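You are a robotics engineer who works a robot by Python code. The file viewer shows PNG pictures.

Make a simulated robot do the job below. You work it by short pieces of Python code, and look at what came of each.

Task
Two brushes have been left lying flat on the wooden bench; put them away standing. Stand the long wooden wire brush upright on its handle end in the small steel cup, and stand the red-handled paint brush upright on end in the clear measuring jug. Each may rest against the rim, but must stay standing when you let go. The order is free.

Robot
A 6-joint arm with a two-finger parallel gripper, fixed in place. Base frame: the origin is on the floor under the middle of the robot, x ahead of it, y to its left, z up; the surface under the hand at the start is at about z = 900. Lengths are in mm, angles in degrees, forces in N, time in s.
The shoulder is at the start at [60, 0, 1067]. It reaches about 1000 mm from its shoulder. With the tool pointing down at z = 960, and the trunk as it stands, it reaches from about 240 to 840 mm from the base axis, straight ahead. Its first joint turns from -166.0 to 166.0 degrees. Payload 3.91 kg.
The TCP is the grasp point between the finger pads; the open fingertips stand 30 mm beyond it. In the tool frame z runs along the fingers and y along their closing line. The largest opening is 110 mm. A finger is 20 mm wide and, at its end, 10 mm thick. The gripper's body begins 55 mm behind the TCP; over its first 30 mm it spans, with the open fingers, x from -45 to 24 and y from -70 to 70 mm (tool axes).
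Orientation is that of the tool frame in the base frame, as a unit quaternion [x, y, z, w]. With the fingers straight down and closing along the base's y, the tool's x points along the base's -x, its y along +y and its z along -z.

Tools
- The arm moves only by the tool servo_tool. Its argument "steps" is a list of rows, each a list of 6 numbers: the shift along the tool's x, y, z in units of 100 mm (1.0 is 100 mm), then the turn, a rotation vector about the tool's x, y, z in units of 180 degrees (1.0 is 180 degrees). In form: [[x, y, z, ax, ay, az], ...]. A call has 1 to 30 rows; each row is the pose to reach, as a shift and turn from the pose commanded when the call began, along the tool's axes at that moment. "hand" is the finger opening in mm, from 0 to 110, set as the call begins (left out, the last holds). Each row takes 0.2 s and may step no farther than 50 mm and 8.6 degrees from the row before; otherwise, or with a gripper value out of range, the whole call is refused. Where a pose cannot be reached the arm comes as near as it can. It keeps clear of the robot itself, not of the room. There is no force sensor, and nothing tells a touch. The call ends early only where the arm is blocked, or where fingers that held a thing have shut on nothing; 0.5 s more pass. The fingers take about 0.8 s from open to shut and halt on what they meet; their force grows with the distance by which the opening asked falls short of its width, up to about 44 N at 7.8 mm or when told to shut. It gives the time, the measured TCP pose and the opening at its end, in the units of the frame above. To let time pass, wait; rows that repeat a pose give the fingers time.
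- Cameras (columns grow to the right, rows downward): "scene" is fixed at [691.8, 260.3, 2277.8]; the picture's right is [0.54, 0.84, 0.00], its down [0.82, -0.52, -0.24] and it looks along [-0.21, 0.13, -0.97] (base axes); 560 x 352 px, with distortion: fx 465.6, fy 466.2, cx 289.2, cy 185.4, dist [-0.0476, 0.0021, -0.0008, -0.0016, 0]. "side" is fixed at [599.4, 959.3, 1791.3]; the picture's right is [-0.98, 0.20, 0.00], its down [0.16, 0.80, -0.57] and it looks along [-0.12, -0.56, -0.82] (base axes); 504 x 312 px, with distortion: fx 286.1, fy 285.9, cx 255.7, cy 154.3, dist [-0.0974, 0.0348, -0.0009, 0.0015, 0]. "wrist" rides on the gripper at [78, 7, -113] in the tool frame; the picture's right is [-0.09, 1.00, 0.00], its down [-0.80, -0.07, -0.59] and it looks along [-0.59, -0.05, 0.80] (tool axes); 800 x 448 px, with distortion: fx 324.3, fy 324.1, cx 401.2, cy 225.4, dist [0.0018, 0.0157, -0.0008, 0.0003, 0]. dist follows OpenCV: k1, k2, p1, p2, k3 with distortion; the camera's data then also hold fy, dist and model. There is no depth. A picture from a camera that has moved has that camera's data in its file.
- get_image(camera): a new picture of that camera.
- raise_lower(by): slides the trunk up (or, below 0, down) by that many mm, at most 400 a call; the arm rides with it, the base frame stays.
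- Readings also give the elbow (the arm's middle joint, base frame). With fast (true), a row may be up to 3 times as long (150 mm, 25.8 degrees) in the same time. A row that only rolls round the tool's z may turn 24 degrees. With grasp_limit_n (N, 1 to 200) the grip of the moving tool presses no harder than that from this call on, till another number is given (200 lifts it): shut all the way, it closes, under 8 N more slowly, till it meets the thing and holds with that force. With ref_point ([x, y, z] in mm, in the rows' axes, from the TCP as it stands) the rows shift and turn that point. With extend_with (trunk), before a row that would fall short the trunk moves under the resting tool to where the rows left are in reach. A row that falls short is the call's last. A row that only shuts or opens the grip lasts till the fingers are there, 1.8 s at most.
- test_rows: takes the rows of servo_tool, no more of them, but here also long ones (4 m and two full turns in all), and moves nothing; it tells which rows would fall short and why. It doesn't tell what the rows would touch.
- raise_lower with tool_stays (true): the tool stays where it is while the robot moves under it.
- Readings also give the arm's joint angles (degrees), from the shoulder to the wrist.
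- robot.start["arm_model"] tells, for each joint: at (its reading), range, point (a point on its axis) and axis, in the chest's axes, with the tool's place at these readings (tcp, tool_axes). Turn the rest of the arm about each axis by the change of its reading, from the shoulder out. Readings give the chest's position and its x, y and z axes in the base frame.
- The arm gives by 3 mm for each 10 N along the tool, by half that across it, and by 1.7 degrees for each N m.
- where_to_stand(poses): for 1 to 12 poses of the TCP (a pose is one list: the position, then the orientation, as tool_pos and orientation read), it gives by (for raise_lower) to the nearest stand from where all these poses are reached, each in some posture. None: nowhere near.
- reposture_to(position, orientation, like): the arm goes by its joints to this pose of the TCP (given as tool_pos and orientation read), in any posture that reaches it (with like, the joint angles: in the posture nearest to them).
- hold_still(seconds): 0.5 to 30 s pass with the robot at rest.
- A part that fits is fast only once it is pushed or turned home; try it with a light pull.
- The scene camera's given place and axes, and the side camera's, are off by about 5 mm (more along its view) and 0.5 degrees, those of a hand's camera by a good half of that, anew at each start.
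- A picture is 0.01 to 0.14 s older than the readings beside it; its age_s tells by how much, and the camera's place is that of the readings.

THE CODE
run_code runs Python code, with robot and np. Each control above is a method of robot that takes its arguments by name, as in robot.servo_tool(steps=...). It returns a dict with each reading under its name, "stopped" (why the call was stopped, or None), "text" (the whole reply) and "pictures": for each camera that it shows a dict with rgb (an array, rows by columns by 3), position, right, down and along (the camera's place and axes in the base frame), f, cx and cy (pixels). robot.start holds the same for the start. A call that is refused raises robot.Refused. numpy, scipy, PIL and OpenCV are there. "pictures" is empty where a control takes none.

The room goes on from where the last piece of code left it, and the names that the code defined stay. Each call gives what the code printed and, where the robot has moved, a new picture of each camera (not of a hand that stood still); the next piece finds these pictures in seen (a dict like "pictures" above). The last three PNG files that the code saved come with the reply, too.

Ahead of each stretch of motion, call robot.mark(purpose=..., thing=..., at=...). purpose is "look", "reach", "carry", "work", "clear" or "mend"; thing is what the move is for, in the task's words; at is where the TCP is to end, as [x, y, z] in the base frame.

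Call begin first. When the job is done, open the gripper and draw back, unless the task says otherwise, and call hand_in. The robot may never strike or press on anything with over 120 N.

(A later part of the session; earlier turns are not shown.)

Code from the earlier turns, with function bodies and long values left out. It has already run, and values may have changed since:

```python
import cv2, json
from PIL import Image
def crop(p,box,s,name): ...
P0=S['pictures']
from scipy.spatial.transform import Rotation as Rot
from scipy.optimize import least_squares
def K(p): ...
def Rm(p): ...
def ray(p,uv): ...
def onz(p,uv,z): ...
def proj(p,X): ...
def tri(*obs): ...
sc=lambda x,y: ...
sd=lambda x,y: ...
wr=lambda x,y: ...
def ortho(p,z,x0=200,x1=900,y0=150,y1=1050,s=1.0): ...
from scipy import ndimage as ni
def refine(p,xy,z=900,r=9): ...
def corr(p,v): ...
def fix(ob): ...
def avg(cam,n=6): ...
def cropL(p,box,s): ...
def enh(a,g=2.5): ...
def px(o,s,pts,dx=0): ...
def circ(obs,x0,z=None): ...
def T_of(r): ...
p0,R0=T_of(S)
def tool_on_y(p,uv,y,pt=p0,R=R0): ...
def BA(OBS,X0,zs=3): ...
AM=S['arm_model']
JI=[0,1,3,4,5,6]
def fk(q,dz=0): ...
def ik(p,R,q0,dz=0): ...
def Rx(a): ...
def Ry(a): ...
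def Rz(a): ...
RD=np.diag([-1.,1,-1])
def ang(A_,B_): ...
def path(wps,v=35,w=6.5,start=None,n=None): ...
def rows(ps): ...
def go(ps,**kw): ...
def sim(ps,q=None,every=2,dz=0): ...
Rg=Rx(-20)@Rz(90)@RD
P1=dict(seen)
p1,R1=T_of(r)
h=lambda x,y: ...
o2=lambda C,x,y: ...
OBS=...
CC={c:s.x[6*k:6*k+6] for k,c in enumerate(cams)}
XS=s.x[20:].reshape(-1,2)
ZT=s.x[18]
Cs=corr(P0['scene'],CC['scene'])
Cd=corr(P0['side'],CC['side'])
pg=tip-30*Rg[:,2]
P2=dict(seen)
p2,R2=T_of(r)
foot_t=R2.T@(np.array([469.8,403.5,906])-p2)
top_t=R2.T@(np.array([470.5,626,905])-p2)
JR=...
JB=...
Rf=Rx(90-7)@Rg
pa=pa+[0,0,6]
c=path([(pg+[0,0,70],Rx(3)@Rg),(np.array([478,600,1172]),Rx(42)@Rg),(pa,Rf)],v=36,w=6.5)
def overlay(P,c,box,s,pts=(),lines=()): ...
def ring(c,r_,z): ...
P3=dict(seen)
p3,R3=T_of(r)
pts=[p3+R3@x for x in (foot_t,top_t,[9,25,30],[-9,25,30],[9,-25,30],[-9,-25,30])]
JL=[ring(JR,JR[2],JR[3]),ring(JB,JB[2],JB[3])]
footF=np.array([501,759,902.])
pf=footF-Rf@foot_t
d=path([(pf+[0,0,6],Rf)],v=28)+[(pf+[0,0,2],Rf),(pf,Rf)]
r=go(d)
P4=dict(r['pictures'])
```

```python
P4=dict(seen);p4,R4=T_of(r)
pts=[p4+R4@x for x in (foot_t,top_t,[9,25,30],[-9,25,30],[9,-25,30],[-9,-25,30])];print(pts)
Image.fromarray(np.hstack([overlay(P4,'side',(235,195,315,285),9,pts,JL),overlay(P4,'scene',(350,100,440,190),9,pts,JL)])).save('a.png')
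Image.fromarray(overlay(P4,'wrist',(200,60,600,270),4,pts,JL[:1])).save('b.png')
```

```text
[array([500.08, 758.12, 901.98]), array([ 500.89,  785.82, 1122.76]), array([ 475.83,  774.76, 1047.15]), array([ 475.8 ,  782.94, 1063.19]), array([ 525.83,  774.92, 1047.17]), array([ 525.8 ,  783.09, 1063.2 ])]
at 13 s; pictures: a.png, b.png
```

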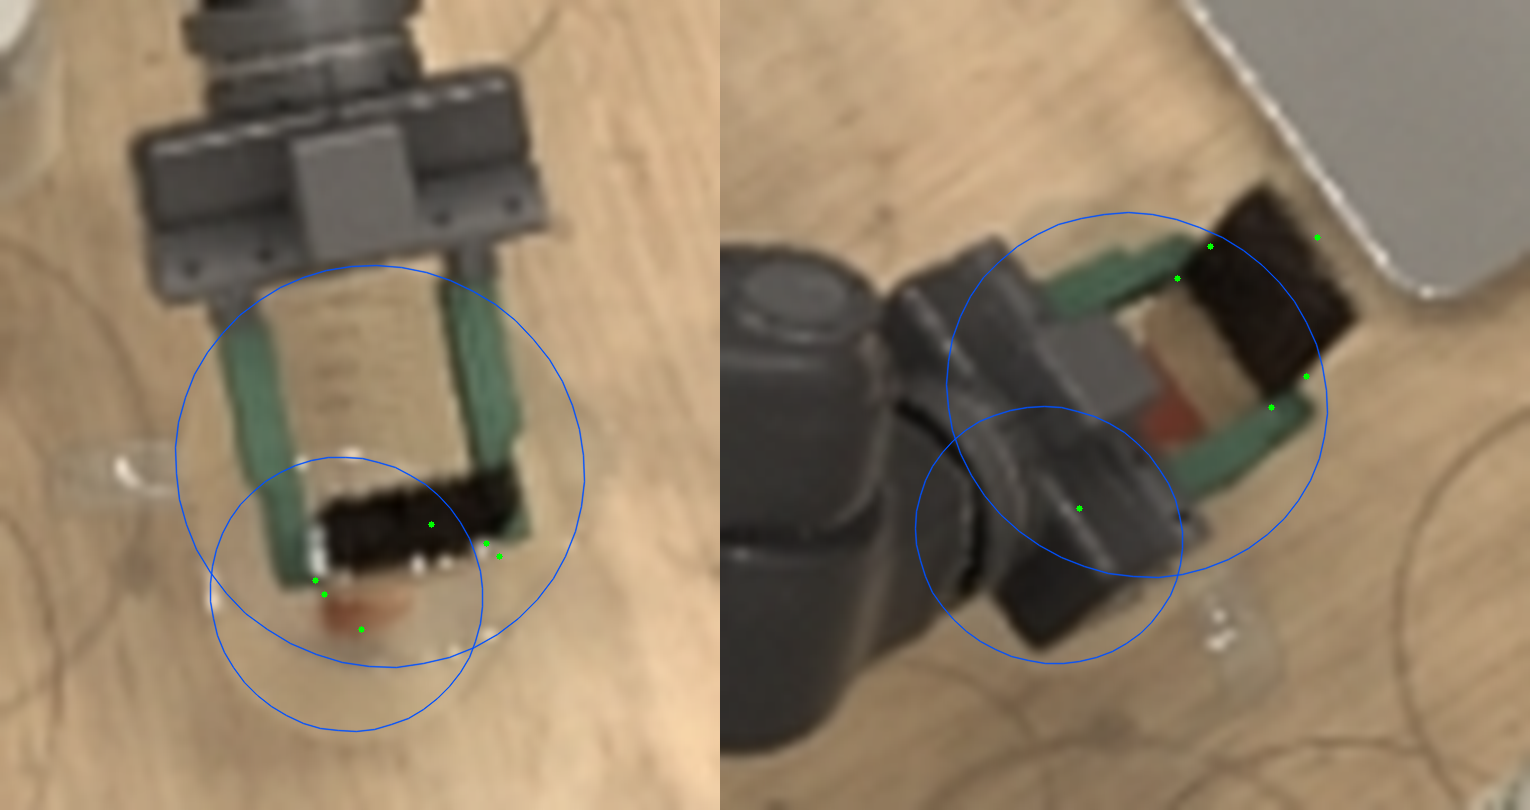

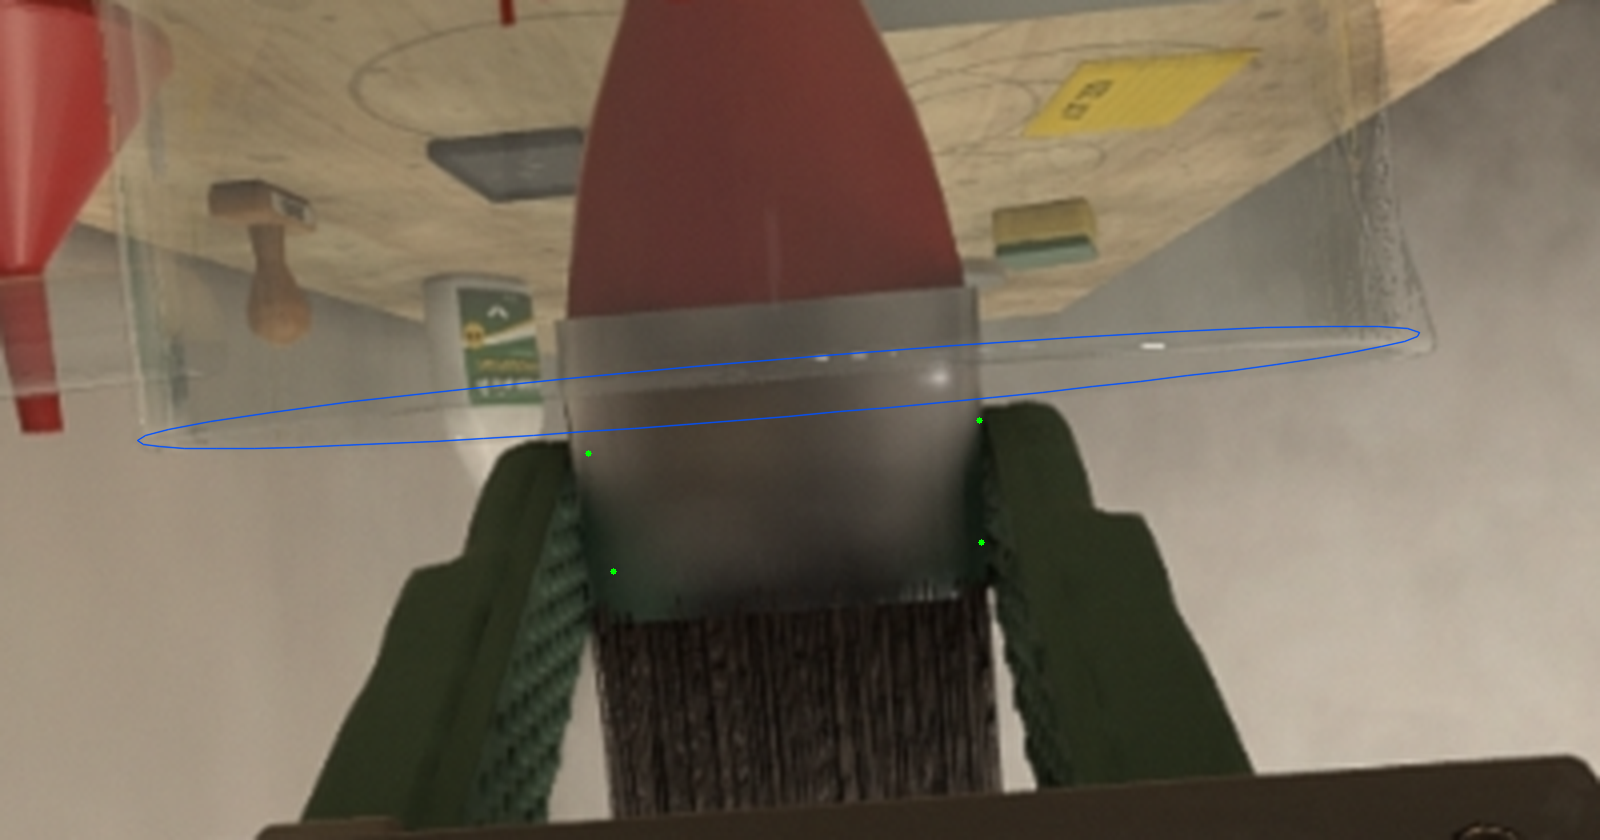

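```python
pb=pf-55*Rf[:,2]+[0,0,10]
robot.mark(purpose='clear',thing='red-handled paint brush',at=pb.tolist())
r=go([(pf,Rf)],hand=66)
```

```text
clock: 13.7
tool_pos: [502.1, 753.1, 1070.2]
orientation: [-0.603, 0.603, 0.37, 0.369]
finger_gap: 66.0
joint angles: [-55.3, 64.6, 0.0, 30.3, 52.7, 39.9, -62.7]
elbow: [268.2, 303.5, 1296.6]
joints allow a turn about the tool's z of: [230.0, -110.0]
trunk travel left (down, up): [-482.0, 58.0]
chest position: [0.4, 2.2, 1066.1]
chest axes: [[1.0, 0.0, -0.001], [0.0, 1.0, -0.0023], [0.001, 0.0023, 1.0]]
err [0.25 0.03 1.38] 0.08105913179375814 stopped None
at 14 s; pictures: scene, wrist, side
```

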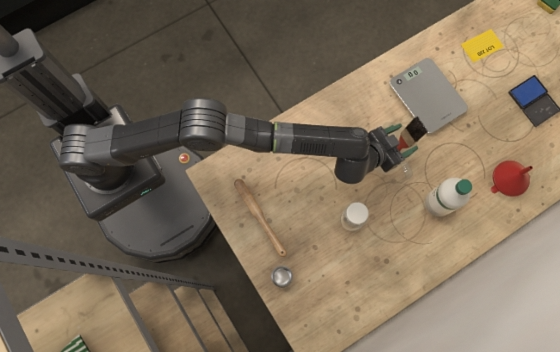

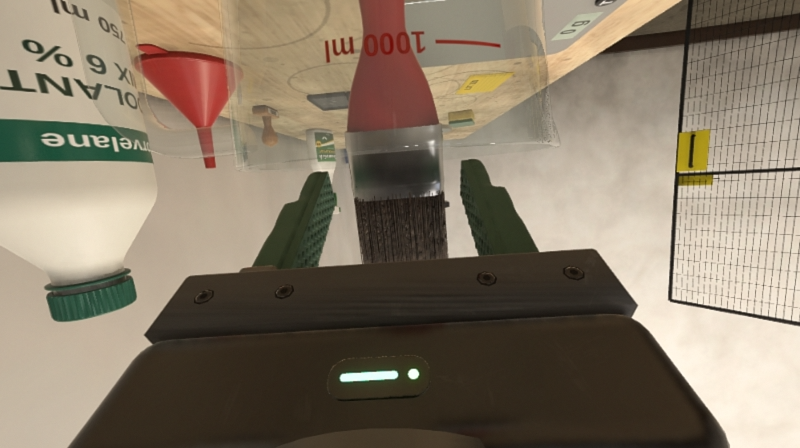

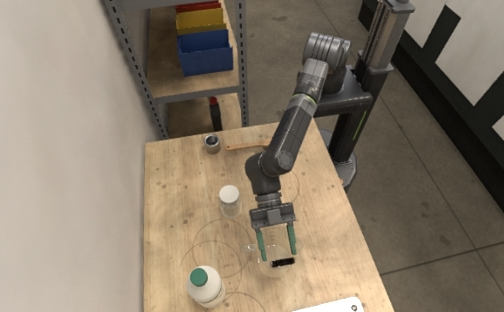

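```python
P5=dict(seen)
cup=np.array([630.8,280.7])
lim=np.array(AM['range'])
for th in (20,35):
  for flip in (0,1):
    Rw=Ry(-th)@Rz(180*flip)@RD
    gp=np.array([465,318,930.]);pw=gp-22*Rw[:,2]
    q0,e=ik(pw,Rw,[-50,45,0,90,30,40,40-180*flip])
    print('th',th,'flip',flip,q0.round(),round(e,1))
    ft=Rw.T@(np.array([585,318,931])-pw)
    for yaw in (0,45,70,90,110,135,-60,-90,-135):
        Re=Rz(yaw)@Ry(90)@Rw;pe=np.r_[cup,903]-Re@ft
        ps=path([(pw+[0,0,60],Rw),(pe+[0,0,70],Re)],start=(pw,Rw))+path([(pe,Re)],start=(pe+[0,0,70],Re))
        q=q0;Q=[];E=[]
        for p,R in ps: q,e=ik(p,R,q);Q.append(q);E.append(e)
        Q=np.array(Q);print('  yaw',yaw,q.round(),'margin',np.minimum(Q-lim[:,0],lim[:,1]-Q).min(0)[JI].round(),'min|q6|',np.abs(Q[:,5]).min().round(),'err',round(max(E),1),'wrist',fk(q)[2][4].round())
```

```text
th 20 flip 0 [-51.  40.   0. 101. -31.  31.  77.] 0.0
  yaw 0 [-20.  94.   0. -25.  84. 160.  91.] margin [112.  24. -27.  69. -46.  69.] min|q6| 32.0 err 21.6 wrist [ 824.  268. 1105.]
  yaw 45 [-35.  93.   0.  -8. -31. 158. -33.] margin [112.  25. -13. 125. -46.  96.] min|q6| 32.0 err 38.2 wrist [ 738.  414. 1112.]
  yaw 70 [-40.  94.   0.  -6. -56. 144. -62.] margin [112.  24.  -8. 102. -32.  96.] min|q6| 32.0 err 9.2 wrist [ 694.  477. 1102.]
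  yaw 90 [-44.  78.   0.  30. -52. 121. -53.] margin [112.  40.  25. 108. -10.  96.] min|q6| 32.0 err 0.0 wrist [ 631.  493. 1101.]
  yaw 110 [-47.  67.   0.  53. -59. 101. -52.] margin [112.  51.  47. 104.   8.  96.] min|q6| 32.0 err 0.0 wrist [ 558.  480. 1101.]
  yaw 135 [-47.  57.   0.  77. -74.  78. -47.] margin [112.  61.  52.  90.  26.  96.] min|q6| 32.0 err 0.0 wrist [ 481.  431. 1101.]
  yaw -60 [-10.  64.   0.  41.  65. 102.  69.] margin [112.  54.  37.  97.  10.  96.] min|q6| 32.0 err 0.0 wrist [ 737.   97. 1101.]
  yaw -90 [-8. 52.  0. 66. 76. 74. 66.] margin [112.  66.  52.  88.  39.  96.] min|q6| 32.0 err 0.0 wrist [ 631.   68. 1101.]
  yaw -135 [-13.  41.   0.  91. 120.  35.  43.] margin [112.  77.  52.  44.  70.  96.] min|q6| 29.0 err 0.0 wrist [ 481.  131. 1101.]
th 20 flip 1 [ -51.   40.    0.  101.  -31.   31. -103.] 0.0
  yaw 0 [-20.  94.   0. -25.  84. 160. -89.] margin [112.  24. -27.  69. -46.  26.] min|q6| 32.0 err 21.6 wrist [ 824.  268. 1105.]
  yaw 45 [ -35.   93.    0.   -8.  -31.  158. -213.] margin [112.  25. -13. 125. -46. -50.] min|q6| 32.0 err 38.2 wrist [ 738.  414. 1112.]
  yaw 70 [ -40.   94.    0.   -6.  -56.  144. -242.] margin [112.  24.  -8. 102. -32. -77.] min|q6| 32.0 err 9.2 wrist [ 694.  477. 1102.]
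  yaw 90 [ -44.   78.    0.   30.  -52.  121. -233.] margin [112.  40.  25. 108. -10. -68.] min|q6| 32.0 err 0.0 wrist [ 631.  493. 1101.]
  yaw 110 [ -47.   67.    0.   53.  -59.  101. -232.] margin [112.  51.  47. 104.   8. -66.] min|q6| 32.0 err 0.0 wrist [ 558.  480. 1101.]
  yaw 135 [ -47.   57.    0.   77.  -74.   78. -227.] margin [112.  61.  52.  90.  26. -63.] min|q6| 32.0 err 0.0 wrist [ 481.  431. 1101.]
  yaw -60 [ -10.   64.    0.   41.   65.  102. -111.] margin [112.  54.  37.  97.  10.  40.] min|q6| 32.0 err 0.0 wrist [ 737.   97. 1101.]
  yaw -90 [  -8.   52.    0.   66.   76.   74. -114.] margin [112.  66.  52.  88.  39.  46.] min|q6| 32.0 err 0.0 wrist [ 631.   68. 1101.]
  yaw -135 [ -13.   41.    0.   91.  120.   35. -137.] margin [112.  77.  52.  44.  70.  35.] min|q6| 29.0 err 0.0 wrist [ 481.  131. 1101.]
th 35 flip 0 [-50.  40.   0. 112. -82.  26. 126.] 0.0
  yaw 0 [-23.  92.   0. -25.  55. 157.  66.] margin [111.  26. -28.  85. -44.  49.] min|q6| 27.0 err 8.6 wrist [ 813.  279. 1154.]
  yaw 45 [-35.  90.   0. -11. -19. 152. -23.] margin [111.  28. -13.  85. -40.  49.] min|q6| 27.0 err 21.6 wrist [ 741.  402. 1158.]
  yaw 70 [-40.  82.   0.  10. -35. 134. -44.] margin [111.  33.  -9.  85. -28.  49.] min|q6| 27.0 err 0.7 wrist [ 694.  454. 1153.]
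  yaw 90 [-43.  71.   0.  34. -40. 113. -50.] margin [110.  47.  28.  85.  -3.  49.] min|q6| 27.0 err 0.0 wrist [ 631.  466. 1153.]
  yaw 110 [-46.  62.   0.  54. -48.  94. -54.] margin [110.  56.  40.  85.  16.  49.] min|q6| 27.0 err 0.0 wrist [ 568.  454. 1153.]
  yaw 135 [-46.  53.   0.  75. -60.  70. -57.] margin [110.  65.  40.  85.  38.  49.] min|q6| 27.0 err 0.0 wrist [ 500.  411. 1153.]
  yaw -60 [-14.  59.   0.  43.  52.  96.  70.] margin [111.  59.  38.  85.  15.  49.] min|q6| 27.0 err 0.0 wrist [ 723.  121. 1153.]
  yaw -90 [-13.  48.   0.  65.  60.  67.  77.] margin [111.  70.  40.  85.  44.  49.] min|q6| 27.0 err 0.0 wrist [ 631.   96. 1153.]
  yaw -135 [-21.  37.   0.  85.  75.  20.  91.] margin [111.  79.  40.  85.  80.  49.] min|q6| 20.0 err 0.0 wrist [ 500.  150. 1153.]
th 35 flip 1 [-50.  40.   0. 112. -82.  26. -54.] 0.0
  yaw 0 [ -23.   92.    0.  -25.   55.  157. -114.] margin [111.  26. -28.  85. -44.  25.] min|q6| 27.0 err 8.6 wrist [ 813.  279. 1154.]
  yaw 45 [ -35.   90.    0.  -11.  -19.  152. -203.] margin [111.  28. -13.  85. -40. -35.] min|q6| 27.0 err 21.7 wrist [ 741.  402. 1158.]
  yaw 70 [ -39.   98.    0.  -24.  -50.  146. -244.] margin [111.  20. -26.  85. -31. -72.] min|q6| 27.0 err 0.7 wrist [ 694.  454. 1153.]
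  yaw 90 [ -43.   71.    0.   34.  -40.  113. -230.] margin [110.  47.  28.  85.  -4. -64.] min|q6| 27.0 err 0.0 wrist [ 631.  466. 1153.]
  yaw 110 [ -46.   62.    0.   54.  -48.   94. -234.] margin [110.  56.  40.  85.  16. -68.] min|q6| 27.0 err 0.0 wrist [ 568.  455. 1153.]
  yaw 135 [ -46.   53.    0.   75.  -60.   70. -237.] margin [110.  65.  40.  85.  38. -73.] min|q6| 27.0 err 0.0 wrist [ 500.  412. 1153.]
  yaw -60 [ -14.   59.    0.   43.   52.   96. -110.] margin [111.  59.  38.  85.  15.  48.] min|q6| 27.0 err 0.0 wrist [ 723.  120. 1153.]
  yaw -90 [ -13.   48.    0.   65.   60.   67. -103.] margin [111.  70.  40.  85.  44.  60.] min|q6| 27.0 err 0.0 wrist [ 631.   96. 1153.]
  yaw -135 [-21.  37.   0.  85.  75.  20. -89.] margin [111.  79.  40.  85.  80.  83.] min|q6| 20.0 err 0.0 wrist [ 500.  150. 1153.]
at 14 s; pictures: none, as the robot has not moved
```

```python
pb=pf-45*Rf[:,2]+[0,0,12]
a=path([(pb,Rf)],v=30,n=3)
Rv=Ry(-14)@RD;pv=np.array([475,350,1125.])
b=path([(np.array([492,560,1155.]),Rot.from_rotvec(0.42*Rot.from_matrix(Rv@Rf.T).as_rotvec()).as_matrix()@Rf),(pv,Rv)],start=a[-1],v=40,w=7.5)
sim(a+b)
print(robot.test_rows(steps=rows(a+b))['text'])
r=go(a)
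robot.mark(purpose='reach',thing='long wooden wire brush',at=[455,318,948])
r=go(b)
```

```text
0 [ 502.  743. 1077.] [-55.  64.   0.  31.  53.  40. -63.] 0.0 wrist [ 502.  561. 1170.] elbow [ 269.  297. 1303.]
2 [ 502.  713. 1101.] [-53.  59.   0.  37.  55.  41. -65.] 0.0 wrist [ 502.  530. 1194.] elbow [ 264.  274. 1333.]
4 [ 500.  688. 1115.] [-54.  54.   0.  43.  49.  37. -56.] 0.0 wrist [ 487.  510. 1217.] elbow [ 248.  257. 1360.]
6 [ 497.  635. 1139.] [-55.  46.   0.  53.  33.  33. -33.] 0.0 wrist [ 458.  474. 1260.] elbow [ 217.  225. 1402.]
8 [ 494.  582. 1153.] [-56.  40.   0.  61.  15.  33.  -7.] 0.0 wrist [ 435.  444. 1293.] elbow [ 193.  197. 1429.]
10 [ 490.  530. 1155.] [-56.  36.   0.  67.   1.  37.  14.] 0.0 wrist [ 420.  420. 1313.] elbow [ 177.  175. 1445.]
12 [ 486.  478. 1153.] [-56.  33.   0.  72.  -7.  45.  30.] 0.0 wrist [ 412.  399. 1328.] elbow [ 167.  156. 1456.]
14 [ 482.  425. 1147.] [-54.  30.   0.  74. -11.  53.  42.] 0.0 wrist [ 412.  380. 1334.] elbow [ 162.  142. 1463.]
16 [ 477.  373. 1134.] [-52.  30.   0.  77. -12.  61.  52.] 0.0 wrist [ 420.  360. 1330.] elbow [ 164.  133. 1465.]
18 [ 475.  350. 1125.] [-51.  30.   0.  78. -12.  64.  55.] 0.0 wrist [ 425.  350. 1324.] elbow [ 166.  131. 1465.]
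every row is in reach
clock: 14.7
tool_pos: [500.9, 713.7, 1100.0]
orientation: [0.603, -0.603, -0.37, -0.368]
finger_gap: 66.0
joint angles: [-53.3, 58.3, 0.0, 37.7, 55.0, 40.8, -65.9]
elbow: [265.1, 273.0, 1334.7]
joints allow a turn about the tool's z of: [230.0, -100.0]
trunk travel left (down, up): [-482.0, 58.0]
chest position: [0.3, 2.0, 1066.1]
chest axes: [[1.0, 0.0001, -0.0009], [-0.0001, 1.0, -0.002], [0.0009, 0.002, 1.0]]
err [-0.95  0.73 -1.25] 0.17724902097974632 stopped None
clock: 18.2
tool_pos: [475.0, 348.9, 1126.9]
orientation: [-0.001, 0.992, 0.0, 0.122]
finger_gap: 66.0
joint angles: [-50.8, 29.2, 0.0, 77.9, -12.0, 64.3, 55.1]
elbow: [167.7, 128.3, 1465.6]
joints allow a turn about the tool's z of: [110.0, -220.0]
trunk travel left (down, up): [-482.0, 58.0]
chest position: [0.7, 0.5, 1067.0]
chest axes: [[1.0, 0.0, -0.0007], [0.0, 1.0, -0.0011], [0.0007, 0.0011, 1.0]]
err [ 0.  -1.1  1.9] 0.11683865971924812 stopped None
at 18 s; pictures: scene, wrist, side
```

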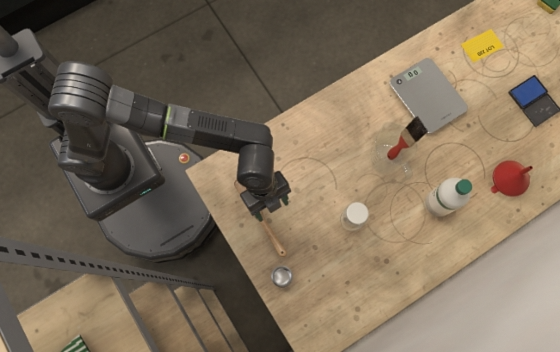

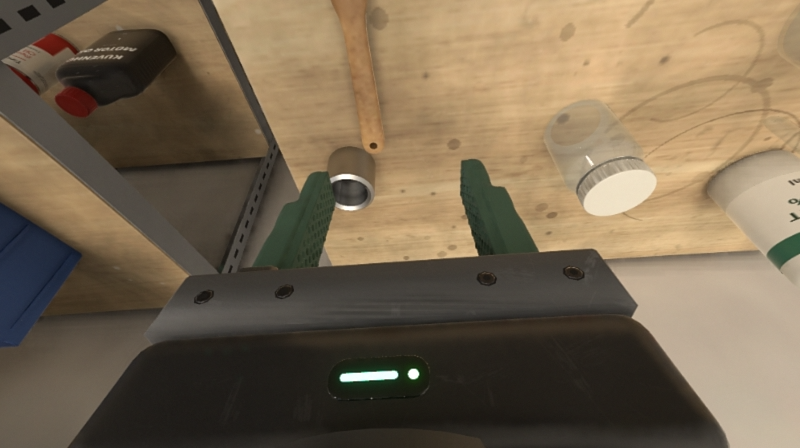

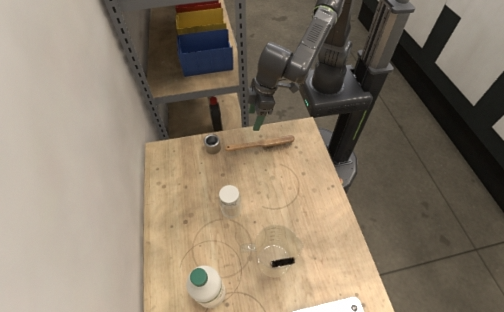

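```python
P6=dict(seen);p6,R6=T_of(r)
Image.fromarray(cropL(P6['wrist'],(315,125,405,220),11)).save('a.png')
Image.fromarray(np.hstack([cropL(P5['side'],(250,235,310,285),10),cropL(P6['side'],(250,235,310,285),10)])).save('b.png')
Cw6=corr(P6['wrist'],CC['wrist'])
im=cv2.resize(P6['wrist']['rgb'],None,fx=2,fy=2,interpolation=cv2.INTER_CUBIC)
for i,u in enumerate(proj(Cw6,np.c_[XS,np.full(len(XS),ZT)])):
    if 0<u[0]<800 and 0<u[1]<448:
        cv2.circle(im,tuple(int(x) for x in u*2+.5),2,(0,0,255),-1);cv2.putText(im,str(i),tuple(int(x) for x in u*2+8),0,.6,(0,0,255),1)
Image.fromarray(im[:560]).save('c.png')
def dark(p,box,th=45):
    g=p['rgb'][box[1]:box[3],box[0]:box[2]].astype(float).max(2);w_=np.clip((110-g)/(110-th),0,1);return np.array(ni.center_of_mass(w_))[::-1]+box[:2]
print(dark(P5['side'],(273,256,292,270)),dark(P6['side'],(273,256,292,270)))
```

```text
[281.95 262.01] [281.93 262.03]
at 18 s; pictures: a.png, b.png, c.png
```

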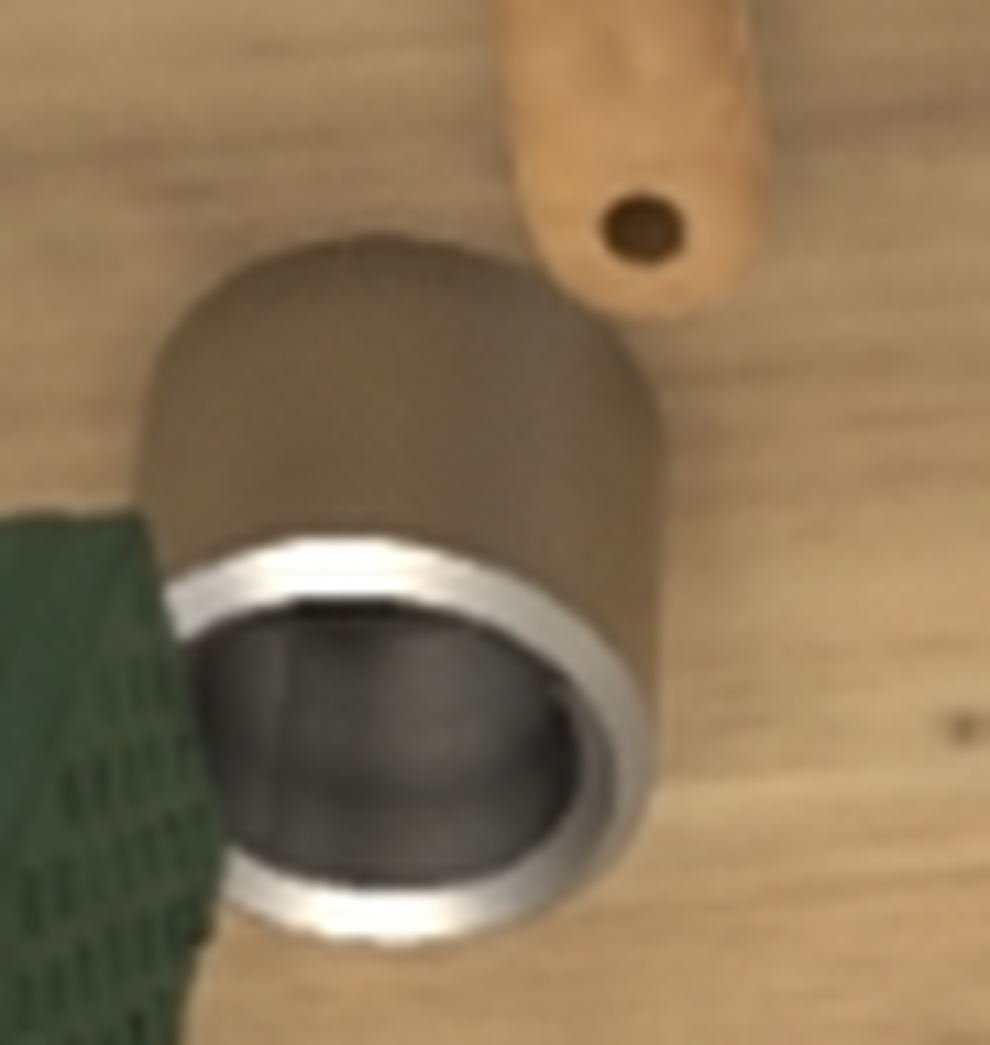

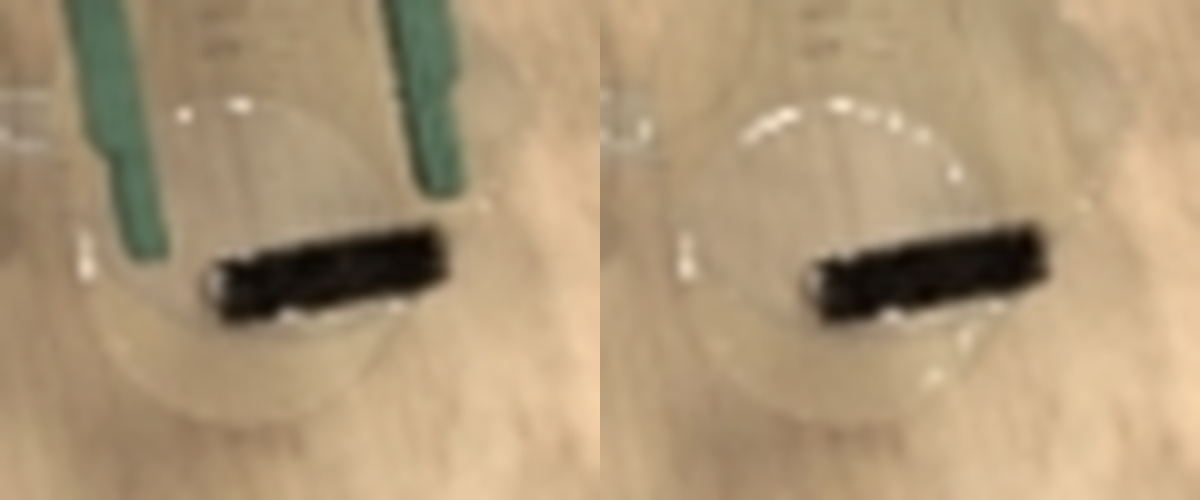

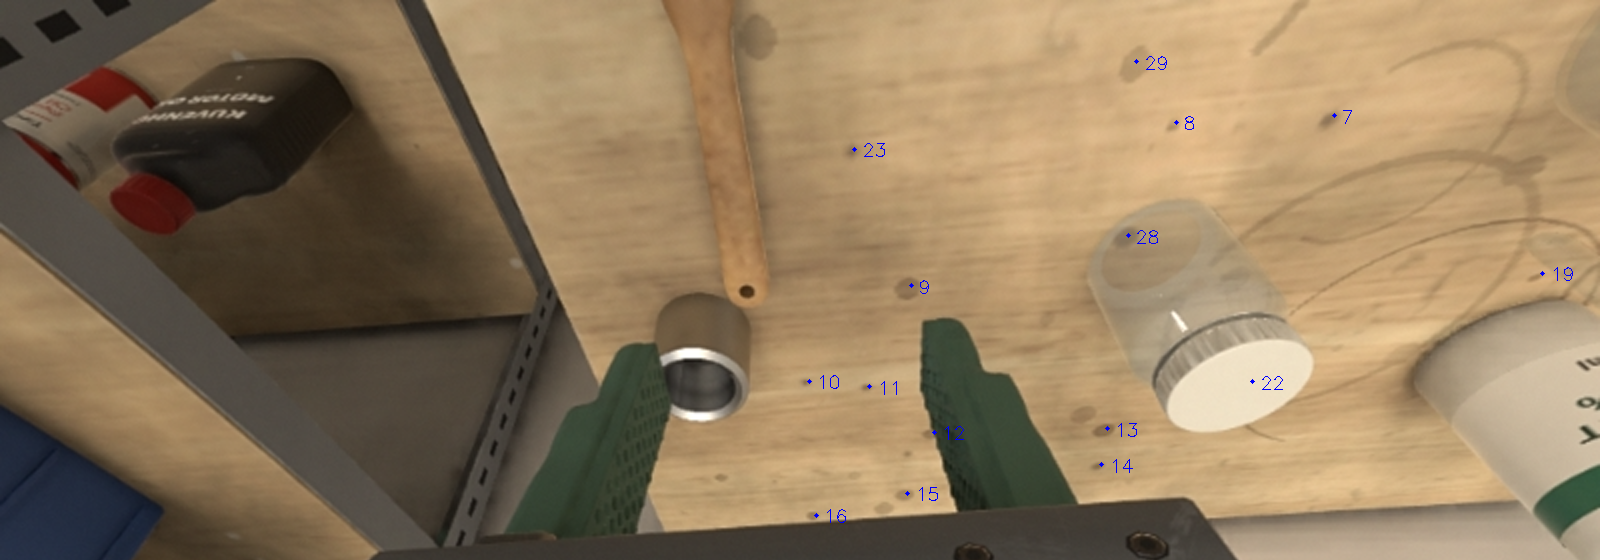

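```python
def addspots(P,ids):
    w=P['wrist'];C=corr(w,CC['wrist'])
    for i in ids: OBS.append((i,'wrist',w,refine(C,XS[i],ZT)))
def localfix(P,ids):
    w=P['wrist'];C=corr(w,CC['wrist']);uv=np.array([refine(C,XS[i],ZT) for i in ids]);X=np.c_[XS[ids],np.full(len(ids),ZT)]
    s=least_squares(lambda v:np.r_[((proj(corr(C,v),X)-uv)/.4).ravel(),v/[1.5,1.5,1.5,.2,.2,.2]],np.zeros(6),loss='soft_l1')
    print('local',s.x,s.fun.std());return corr(C,s.x)
Cw6=localfix(P6,[23,29,8,7,28,9,10,11,13,14,15,16,19])
Cw0l=localfix(P0,[0,1,2,4,5,6,7,8,9,17,18,19,20,25])
f6=lambda pts:px((315,125),11,pts)
print('base',*circ([(Cw6,f6([(152,372),(190,310),(270,255),(380,232),(500,255),(640,350),(665,410)]))],[630,280,29],z=ZT+1))
for z in (944,947,950):
    print(z,'outer',circ([(Cw6,f6([(165,592),(250,550),(350,537),(460,555),(560,605),(630,680),(657,770),(630,850),(550,912),(400,942),(300,930),(225,895)]))],[630,280,29],z=z)[0],
    'inner near',circ([(Cw6,f6([(180,640),(250,610),(350,598),(450,612),(540,655),(595,710),(615,780),(590,840)]))],[630,280,29],z=z)[0],
    'inner far',circ([(Cw6,f6([(228,843),(300,876),(390,887),(480,872),(550,828),(580,760),(565,710)]))],[630,280,29],z=z)[0])
print('hole',tri((Cw6,f6([(643,229)])[0]),(Cs,sc(311,712)[1]),(Cd,sd(290,191)[1])))
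def grid(im,x0,y0,s,st=10):
    im=im.copy()
    for x in range(int(np.ceil(x0/st))*st,int(x0+im.shape[0]/s),st):
        cv2.line(im,(0,int((x-x0)*s)),(6,int((x-x0)*s)),(0,0,255));
        if x%20==0: cv2.putText(im,str(x),(8,int((x-x0)*s)+4),0,.4,(0,0,255))
    for y in range(int(np.ceil(y0/st))*st,int(y0+im.shape[1]/s),st):
        im[::6,int((y-y0)*s)]=(0,0,255)
        if y%20==0: cv2.putText(im,str(y),(int((y-y0)*s)-12,12),0,.4,(0,0,255))
    return im
Image.fromarray(np.hstack([grid(ortho(C,936,300,600,270,360,4),300,270,4) for C in (Cs,Cw6,Cw0l,Cd)])).save('a.png')
```

```text
local [ 0.47 -0.78 -0.49 -0.07  0.26 -0.16] 0.8501593129253207
local [-0.49  0.47 -0.35  0.05  0.06  0.02] 0.8242524278134767
base [630.75 282.64  30.03] [ 0.08 -0.1  -0.03  0.17 -0.24  0.34 -0.21]
944 outer [634.94 281.2   30.24] inner near [637.95 279.96  25.97] inner far [633.8  280.4   22.48]
947 outer [632.04 282.03  29.92] inner near [635.01 280.8   25.69] inner far [630.91 281.24  22.23]
950 outer [629.14 282.86  29.59] inner near [632.08 281.64  25.41] inner far [628.02 282.07  21.99]
hole (array([574.13, 318.52, 938.63]), [array([-0.3,  0.1]), array([-0.1, -0.2]), array([-0.1,  0.1])])
at 18 s; pictures: a.png
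```

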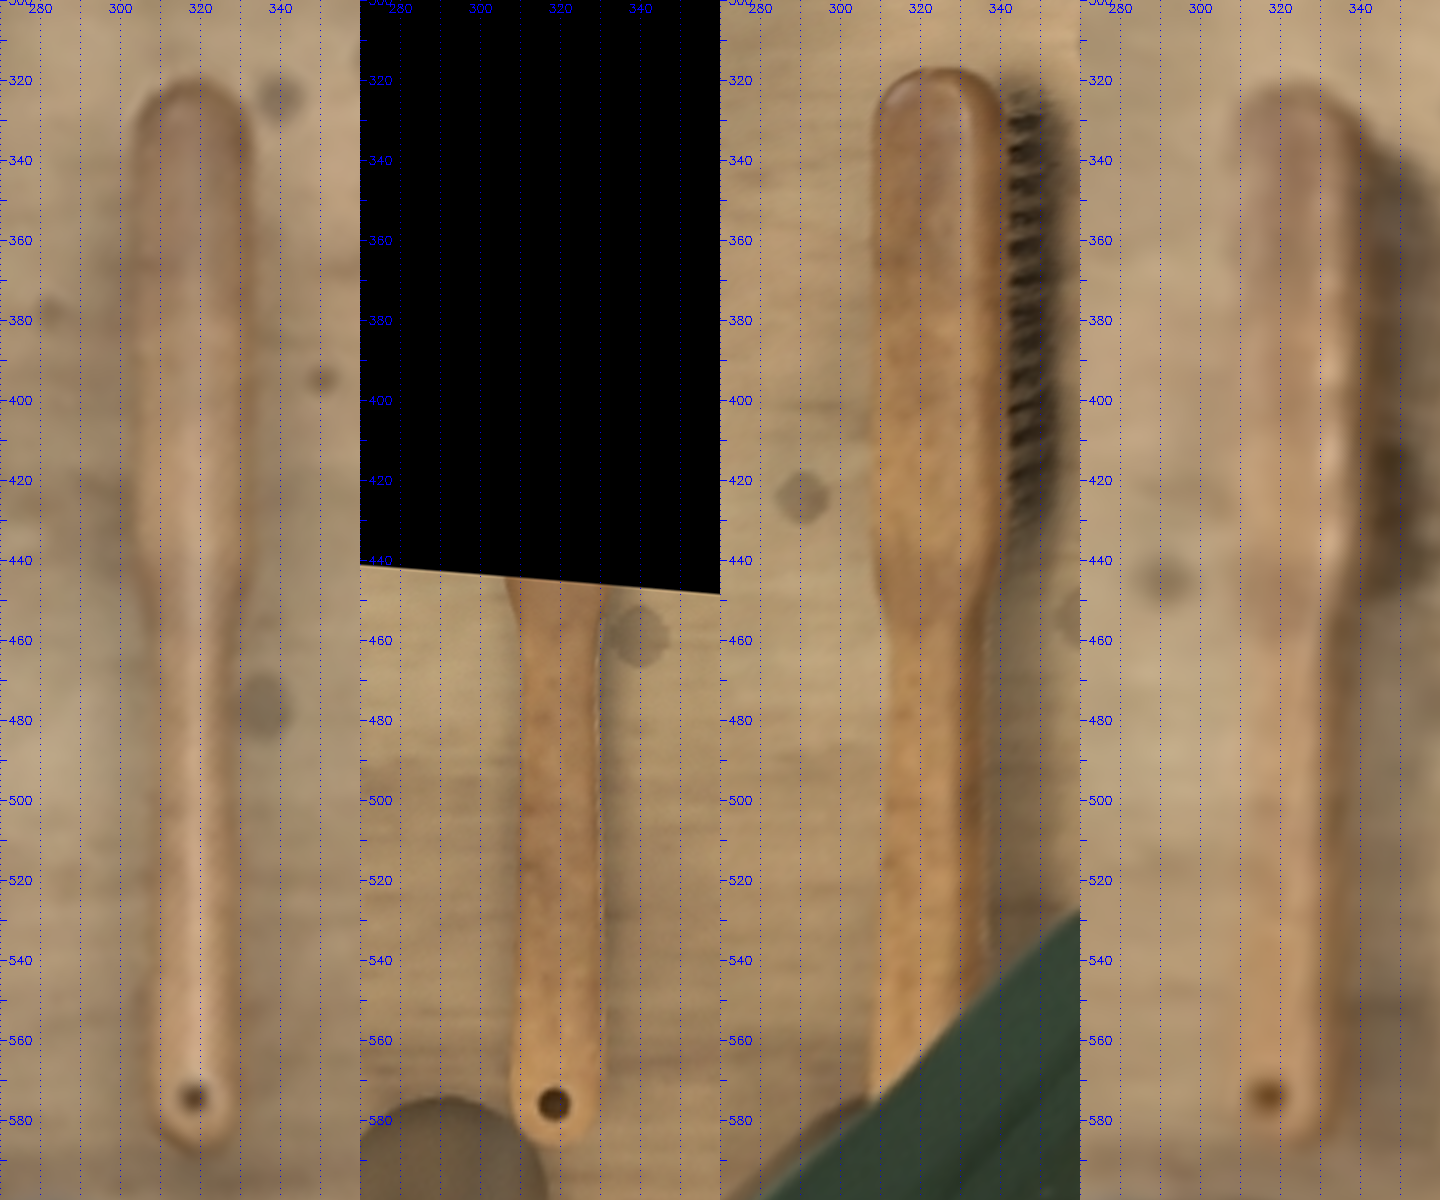

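```python
cup=np.array([630.8,282.4])
Rw=Ry(-30)@RD;gp=np.array([478,319.2,929.5]);pw=gp-14*Rw[:,2]
a=path([(pw+[-6,1,55],Ry(-28)@RD),(pw,Rw)],v=28);q=sim(a)
ft=Rw.T@(np.array([587,318.6,933])-pw);ht=Rw.T@(np.array([319,318.6,928])-pw)
for yaw in (135,150):
    Re=Rz(yaw)@Ry(96.5)@Rw;pe=np.r_[cup,905]-Re@ft
    ps=path([(pw+[0,0,50],Rw),(pe+[0,0,70],Re)],start=(pw,Rw))+path([(pe,Re)],start=(pe+[0,0,70],Re))
    sim(ps,q,4)
print(robot.test_rows(steps=rows(a))['text'])
robot.mark(purpose='reach',thing='long wooden wire brush',at=pw.tolist())
r=go(a,hand=50)
```

```text
0 [ 474.  347. 1118.] [-51.  29.   0.  80. -13.  62.  57.] 0.0 wrist [ 420.  347. 1316.] elbow [ 165.  130. 1466.]
2 [ 468.  333. 1074.] [-52.  29.   0.  90. -22.  49.  65.] 0.0 wrist [ 393.  333. 1265.] elbow [ 162.  132. 1466.]
4 [ 465.  322. 1020.] [-52.  33.   0. 100. -37.  36.  80.] 0.0 wrist [ 374.  322. 1204.] elbow [ 176.  150. 1456.]
6 [467. 319. 966.] [-51.  38.   0. 106. -56.  27. 100.] 0.0 wrist [ 367.  319. 1144.] elbow [ 204.  177. 1435.]
8 [471. 319. 942.] [-49.  42.   0. 107. -66.  25. 109.] 0.0 wrist [ 368.  319. 1119.] elbow [ 221.  188. 1422.]
0 [471. 319. 951.] [-50.  40.   0. 107. -62.  26. 106.] 0.0 wrist [ 368.  319. 1129.] elbow [ 215.  184. 1427.]
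4 [ 485.  317. 1046.] [-52.  33.   0.  94. -34.  45.  63.] 0.0 wrist [ 394.  334. 1229.] elbow [ 178.  148. 1456.]
8 [ 510.  313. 1070.] [-51.  36.   0.  83. -30.  62.  33.] 0.0 wrist [ 434.  366. 1253.] elbow [ 196.  165. 1443.]
12 [ 535.  310. 1080.] [-50.  41.   0.  75. -35.  74.   9.] 0.0 wrist [ 462.  399. 1250.] elbow [ 218.  190. 1422.]
16 [ 560.  306. 1086.] [-50.  46.   0.  71. -43.  81. -13.] 0.0 wrist [ 478.  424. 1232.] elbow [ 237.  211. 1401.]
20 [ 585.  302. 1088.] [-49.  50.   0.  71. -54.  83. -33.] 0.0 wrist [ 484.  437. 1205.] elbow [ 252.  224. 1384.]
24 [ 610.  298. 1089.] [-48.  51.   0.  74. -66.  80. -52.] 0.0 wrist [ 483.  433. 1177.] elbow [ 263.  227. 1375.]
28 [ 615.  297. 1066.] [-48.  53.   0.  76. -70.  78. -53.] 0.0 wrist [ 482.  430. 1147.] elbow [ 272.  233. 1364.]
31 [ 615.  297. 1019.] [-48.  57.   0.  77. -71.  76. -48.] 0.0 wrist [ 482.  430. 1101.] elbow [ 286.  247. 1342.]
0 [471. 319. 951.] [-50.  40.   0. 107. -62.  26. 106.] 0.0 wrist [ 368.  319. 1129.] elbow [ 215.  184. 1427.]
4 [ 483.  317. 1045.] [-52.  32.   0.  96. -37.  44.  66.] 0.0 wrist [ 388.  333. 1226.] elbow [ 176.  148. 1457.]
8 [ 506.  313. 1068.] [-51.  35.   0.  87. -35.  58.  37.] 0.0 wrist [ 417.  361. 1246.] elbow [ 189.  161. 1448.]
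12 [ 528.  308. 1079.] [-51.  39.   0.  82. -40.  67.  15.] 0.0 wrist [ 436.  387. 1244.] elbow [ 205.  180. 1433.]
16 [ 551.  304. 1085.] [-51.  42.   0.  80. -48.  71.  -6.] 0.0 wrist [ 445.  405. 1229.] elbow [ 219.  195. 1419.]
20 [ 573.  300. 1088.] [-50.  44.   0.  80. -59.  72. -24.] 0.0 wrist [ 448.  410. 1207.] elbow [ 231.  204. 1409.]
24 [ 596.  296. 1089.] [-48.  46.   0.  84. -71.  68. -41.] 0.0 wrist [ 448.  402. 1185.] elbow [ 242.  203. 1404.]
28 [ 612.  293. 1089.] [-46.  46.   0.  87. -81.  64. -53.] 0.0 wrist [ 449.  387. 1171.] elbow [ 250.  196. 1403.]
32 [ 612.  293. 1025.] [-45.  52.   0.  88. -85.  63. -44.] 0.0 wrist [ 449.  387. 1107.] elbow [ 275.  218. 1373.]
33 [ 612.  293. 1019.] [-45.  52.   0.  89. -85.  63. -43.] 0.0 wrist [ 449.  387. 1101.] elbow [ 277.  220. 1370.]
every row is in reach
clock: 20.3
tool_pos: [469.6, 319.4, 940.0]
orientation: [0.001, 0.967, -0.001, 0.257]
finger_gap: 50.1
joint angles: [-49.5, 41.4, 0.0, 107.3, -65.1, 24.6, 108.5]
elbow: [220.2, 189.1, 1422.9]
joints allow a turn about the tool's z of: [60.0, -280.0]
trunk travel left (down, up): [-482.0, 58.0]
chest position: [0.7, 0.6, 1067.0]
chest axes: [[1.0, 0.0, -0.0007], [0.0, 1.0, -0.0013], [0.0007, 0.0013, 1.0]]
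err [-1.4   0.2  -1.62] 0.28382103264440844 stopped None
at 20 s; pictures: scene, wrist, side
```

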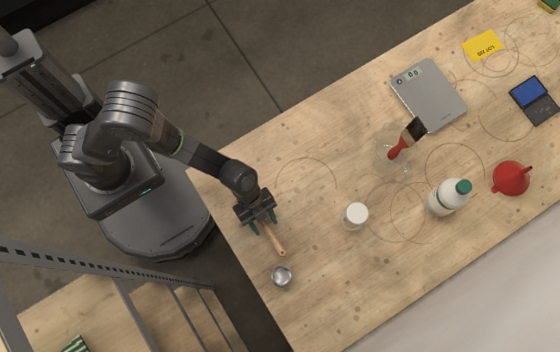

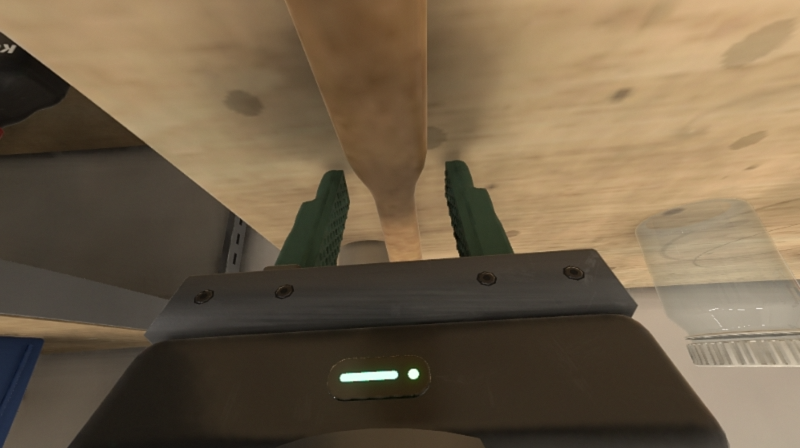

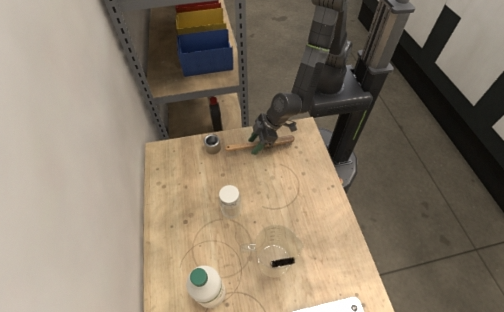

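```python
P7=dict(seen);p7,R7=T_of(r)
r=go([(pw,Rw)],hand=0,grasp_limit_n=35)
```

```text
clock: 21.9
tool_pos: [471.9, 319.7, 941.9]
orientation: [0.001, 0.966, 0.001, 0.257]
finger_gap: 19.2
joint angles: [-49.5, 41.3, 0.0, 107.3, -65.1, 24.5, 108.5]
elbow: [220.9, 187.5, 1424.2]
joints allow a turn about the tool's z of: [60.0, -280.0]
trunk travel left (down, up): [-482.0, 58.0]
chest position: [0.6, 0.5, 1067.0]
chest axes: [[1.0, 0.0, -0.0006], [0.0, 1.0, -0.0011], [0.0006, 0.0011, 1.0]]
err [0.9  0.5  0.28] 0.26028181660521554 stopped None
at 22 s; pictures: scene, wrist, side
```

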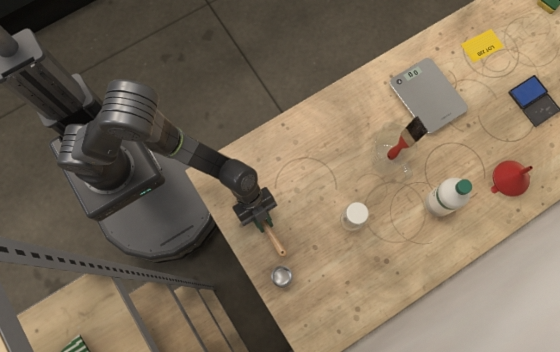

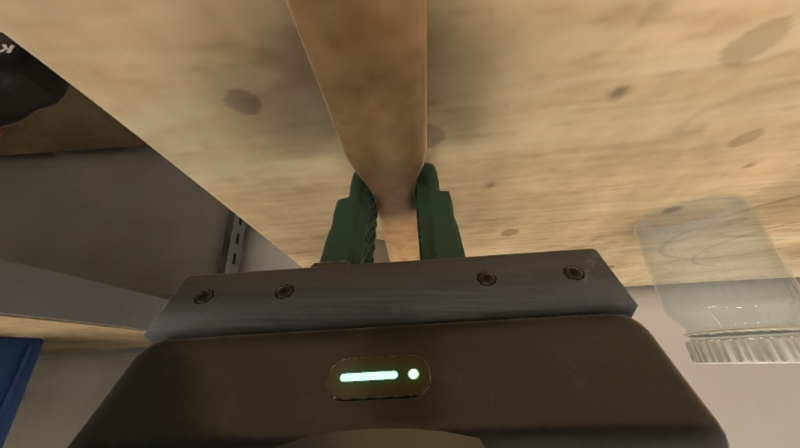

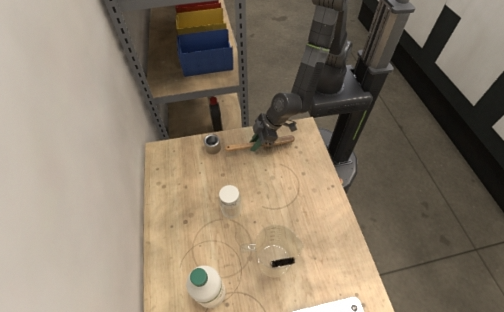

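```python
P8=dict(seen);p8,R8=T_of(r)
Cw8=localfix(P8,[5,4,9,23,6])
# tool pose from the localised wrist camera
camT=np.mean([(P['wrist']['position']-p)@R for P,p,R in[(P0,p0,R0),(P1,p1,R1),(P2,p2,R2),(P3,p3,R3),(P4,p4,R4),(P6,p6,R6),(P7,p7,R7),(P8,p8,R8)]],0)
camR=Rot.from_matrix(np.array([R.T@Rm(P['wrist']) for P,p,R in[(P0,p0,R0),(P1,p1,R1),(P2,p2,R2),(P3,p3,R3),(P4,p4,R4),(P6,p6,R6),(P7,p7,R7),(P8,p8,R8)]])).mean().as_matrix()
print(camT)
camT2=camT+camR@CC['wrist'][:3];camR2=camR@Rot.from_rotvec(np.radians(CC['wrist'][3:])).as_matrix()
def tool_from(C):
    R=Rm(C)@camR2.T;return C['position']-R@camT2,R
def cam_at(p,R):
    q=dict(P0['wrist']);q['position']=p+R@camT2;q['right'],q['down'],q['along']=(R@camR2).T;return q
for C in (Cw8,corr(P8['wrist'],CC['wrist']),corr(P7['wrist'],CC['wrist'])):
    p,R=tool_from(C);print(p,np.degrees(Rot.from_matrix(R@Rw.T).as_rotvec()))
print('hole',onz(corr(P8['scene'],CC['scene']),sc(311,712)[1],938.6))
ft=Rw.T@(np.array([587,318.6,933])-pw);ht=Rw.T@(np.array([319,318.6,928])-pw)
yaw=145
Re=Rz(yaw)@Ry(96.5)@Rw;pe=np.r_[cup,975]-Re@ft
c=path([(pw+[0,0,50],Rw),(pe,Re)],w=7)
for p,R in c:
    C=cam_at(p,R);d=C['position']-np.r_[cup,948]
    print(p.round(),'foot',(p+R@ft).round(),'top',(p+R@ht).round(),'cup px',proj(C,np.r_[cup,948])[0].round(),'elev',np.degrees(np.arcsin(d[2]/np.linalg.norm(d))).round())
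```

```text
local [ 3.68  0.27  2.51  0.37 -0.47  0.54] 10.42264573054389
[  78.09    6.15 -112.67]
[473.1  322.24 940.3 ] [ 0.51  0.59 -0.75]
[470.94 319.76 941.8 ] [ 0.17  0.21 -0.12]
[472.26 319.14 940.55] [ 0.02  0.28 -0.15]
hole [574.72 318.37 938.6 ]
[471. 319. 951.] foot [587. 319. 943.] top [319. 319. 938.] cup px [371. 291.] elev 12.0
[471. 319. 974.] foot [587. 319. 966.] top [319. 319. 961.] cup px [371. 266.] elev 17.0
[ 472.  319. 1008.] foot [588. 320. 999.] top [320. 316. 995.] cup px [369. 232.] elev 23.0
[ 478.  318. 1033.] foot [ 593.  326. 1021.] top [ 326.  303. 1025.] cup px [365. 208.] elev 28.0
[ 484.  317. 1045.] foot [ 598.  333. 1029.] top [ 334.  290. 1043.] cup px [364. 194.] elev 31.0
[ 490.  316. 1054.] foot [ 602.  339. 1032.] top [ 343.  278. 1058.] cup px [364. 185.] elev 34.0
[ 496.  315. 1060.] foot [ 606.  344. 1033.] top [ 352.  266. 1072.] cup px [367. 177.] elev 36.0
[ 503.  314. 1065.] foot [ 608.  349. 1033.] top [ 363.  255. 1086.] cup px [370. 171.] elev 38.0
[ 509.  313. 1069.] foot [ 611.  353. 1031.] top [ 375.  246. 1099.] cup px [375. 167.] elev 41.0
[ 515.  312. 1073.] foot [ 613.  356. 1028.] top [ 387.  238. 1112.] cup px [381. 164.] elev 43.0
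[ 521.  310. 1076.] foot [ 614.  358. 1024.] top [ 401.  231. 1125.] cup px [387. 162.] elev 45.0
[ 527.  309. 1078.] foot [ 615.  359. 1020.] top [ 415.  226. 1138.] cup px [393. 163.] elev 47.0
[ 533.  308. 1080.] foot [ 615.  359. 1015.] top [ 429.  222. 1150.] cup px [400. 164.] elev 49.0
[ 539.  307. 1082.] foot [ 616.  358. 1010.] top [ 444.  219. 1162.] cup px [406. 168.] elev 51.0
[ 546.  306. 1083.] foot [ 616.  356. 1005.] top [ 459.  219. 1174.] cup px [413. 172.] elev 54.0
[ 552.  305. 1085.] foot [ 616.  354. 1001.] top [ 475.  220. 1185.] cup px [418. 178.] elev 56.0
[ 558.  304. 1086.] foot [616. 350. 996.] top [ 490.  222. 1195.] cup px [423. 186.] elev 57.0
[ 564.  303. 1087.] foot [616. 345. 991.] top [ 506.  226. 1205.] cup px [427. 194.] elev 59.0
[ 570.  302. 1087.] foot [617. 339. 987.] top [ 521.  231. 1213.] cup px [430. 203.] elev 61.0
[ 576.  301. 1088.] foot [618. 333. 984.] top [ 536.  238. 1221.] cup px [432. 214.] elev 63.0
[ 583.  300. 1088.] foot [619. 325. 981.] top [ 550.  246. 1227.] cup px [432. 225.] elev 64.0
[ 589.  299. 1089.] foot [620. 317. 978.] top [ 564.  255. 1233.] cup px [430. 236.] elev 66.0
[ 595.  297. 1089.] foot [622. 309. 976.] top [ 577.  265. 1237.] cup px [428. 248.] elev 67.0
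[ 601.  296. 1089.] foot [624. 300. 975.] top [ 589.  275. 1240.] cup px [423. 259.] elev 68.0
[ 607.  295. 1089.] foot [628. 291. 975.] top [ 601.  287. 1241.] cup px [417. 271.] elev 69.0
[ 611.  295. 1089.] foot [630. 285. 975.] top [ 608.  294. 1242.] cup px [412. 279.] elev 69.0
[ 613.  294. 1089.] foot [631. 282. 975.] top [ 610.  297. 1242.] cup px [410. 281.] elev 70.0
at 22 s; pictures: none, as the robot has not moved
```

```python
out=[]
for yw in range(70,146,5):
  for pt in (60,70,80,90,96.5):
    for x in (520,535,550,565):
      for y in (285,295,305):
        R=Rz(yw)@Ry(pt)@Rw;p=np.array([x,y,1092.]);C=cam_at(p,R);u=proj(C,np.r_[cup,948])[0];d=C['position']-np.r_[cup,948]
        el=np.degrees(np.arcsin(d[2]/np.linalg.norm(d)))
        if u[0]<300 and u[1]<235 and el>58: out.append((ang(Rw,R)+ang(R,Re)-ang(Rw,Re),yw,pt,x,y,*u.round(),el))
out.sort();print(np.array(out[:15]))
```

```text
[[  8.64 115.    80.   520.   285.   299.   214.    63.84]
 [  9.56 110.    80.   520.   285.   294.   223.    64.2 ]
 [  9.56 110.    80.   520.   295.   298.   213.    63.72]
 [ 10.65 105.    80.   520.   285.   291.   233.    64.59]
 [ 10.65 105.    80.   520.   295.   294.   223.    64.08]
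 [ 10.65 105.    80.   520.   305.   297.   213.    63.47]
 [ 10.7  110.    70.   520.   285.   291.   195.    66.63]
 [ 10.7  110.    70.   520.   295.   294.   185.    66.39]
 [ 10.7  110.    70.   520.   305.   297.   174.    66.03]
 [ 10.7  115.    70.   520.   285.   295.   185.    66.51]
 [ 10.7  115.    70.   520.   295.   299.   175.    66.3 ]
 [ 10.96 105.    70.   520.   285.   288.   205.    66.76]
 [ 10.96 105.    70.   520.   295.   290.   195.    66.51]
 [ 10.96 105.    70.   520.   305.   293.   184.    66.13]
 [ 11.02 120.    70.   520.   285.   299.   176.    66.41]]
at 22 s; pictures: none, as the robot has not moved
```

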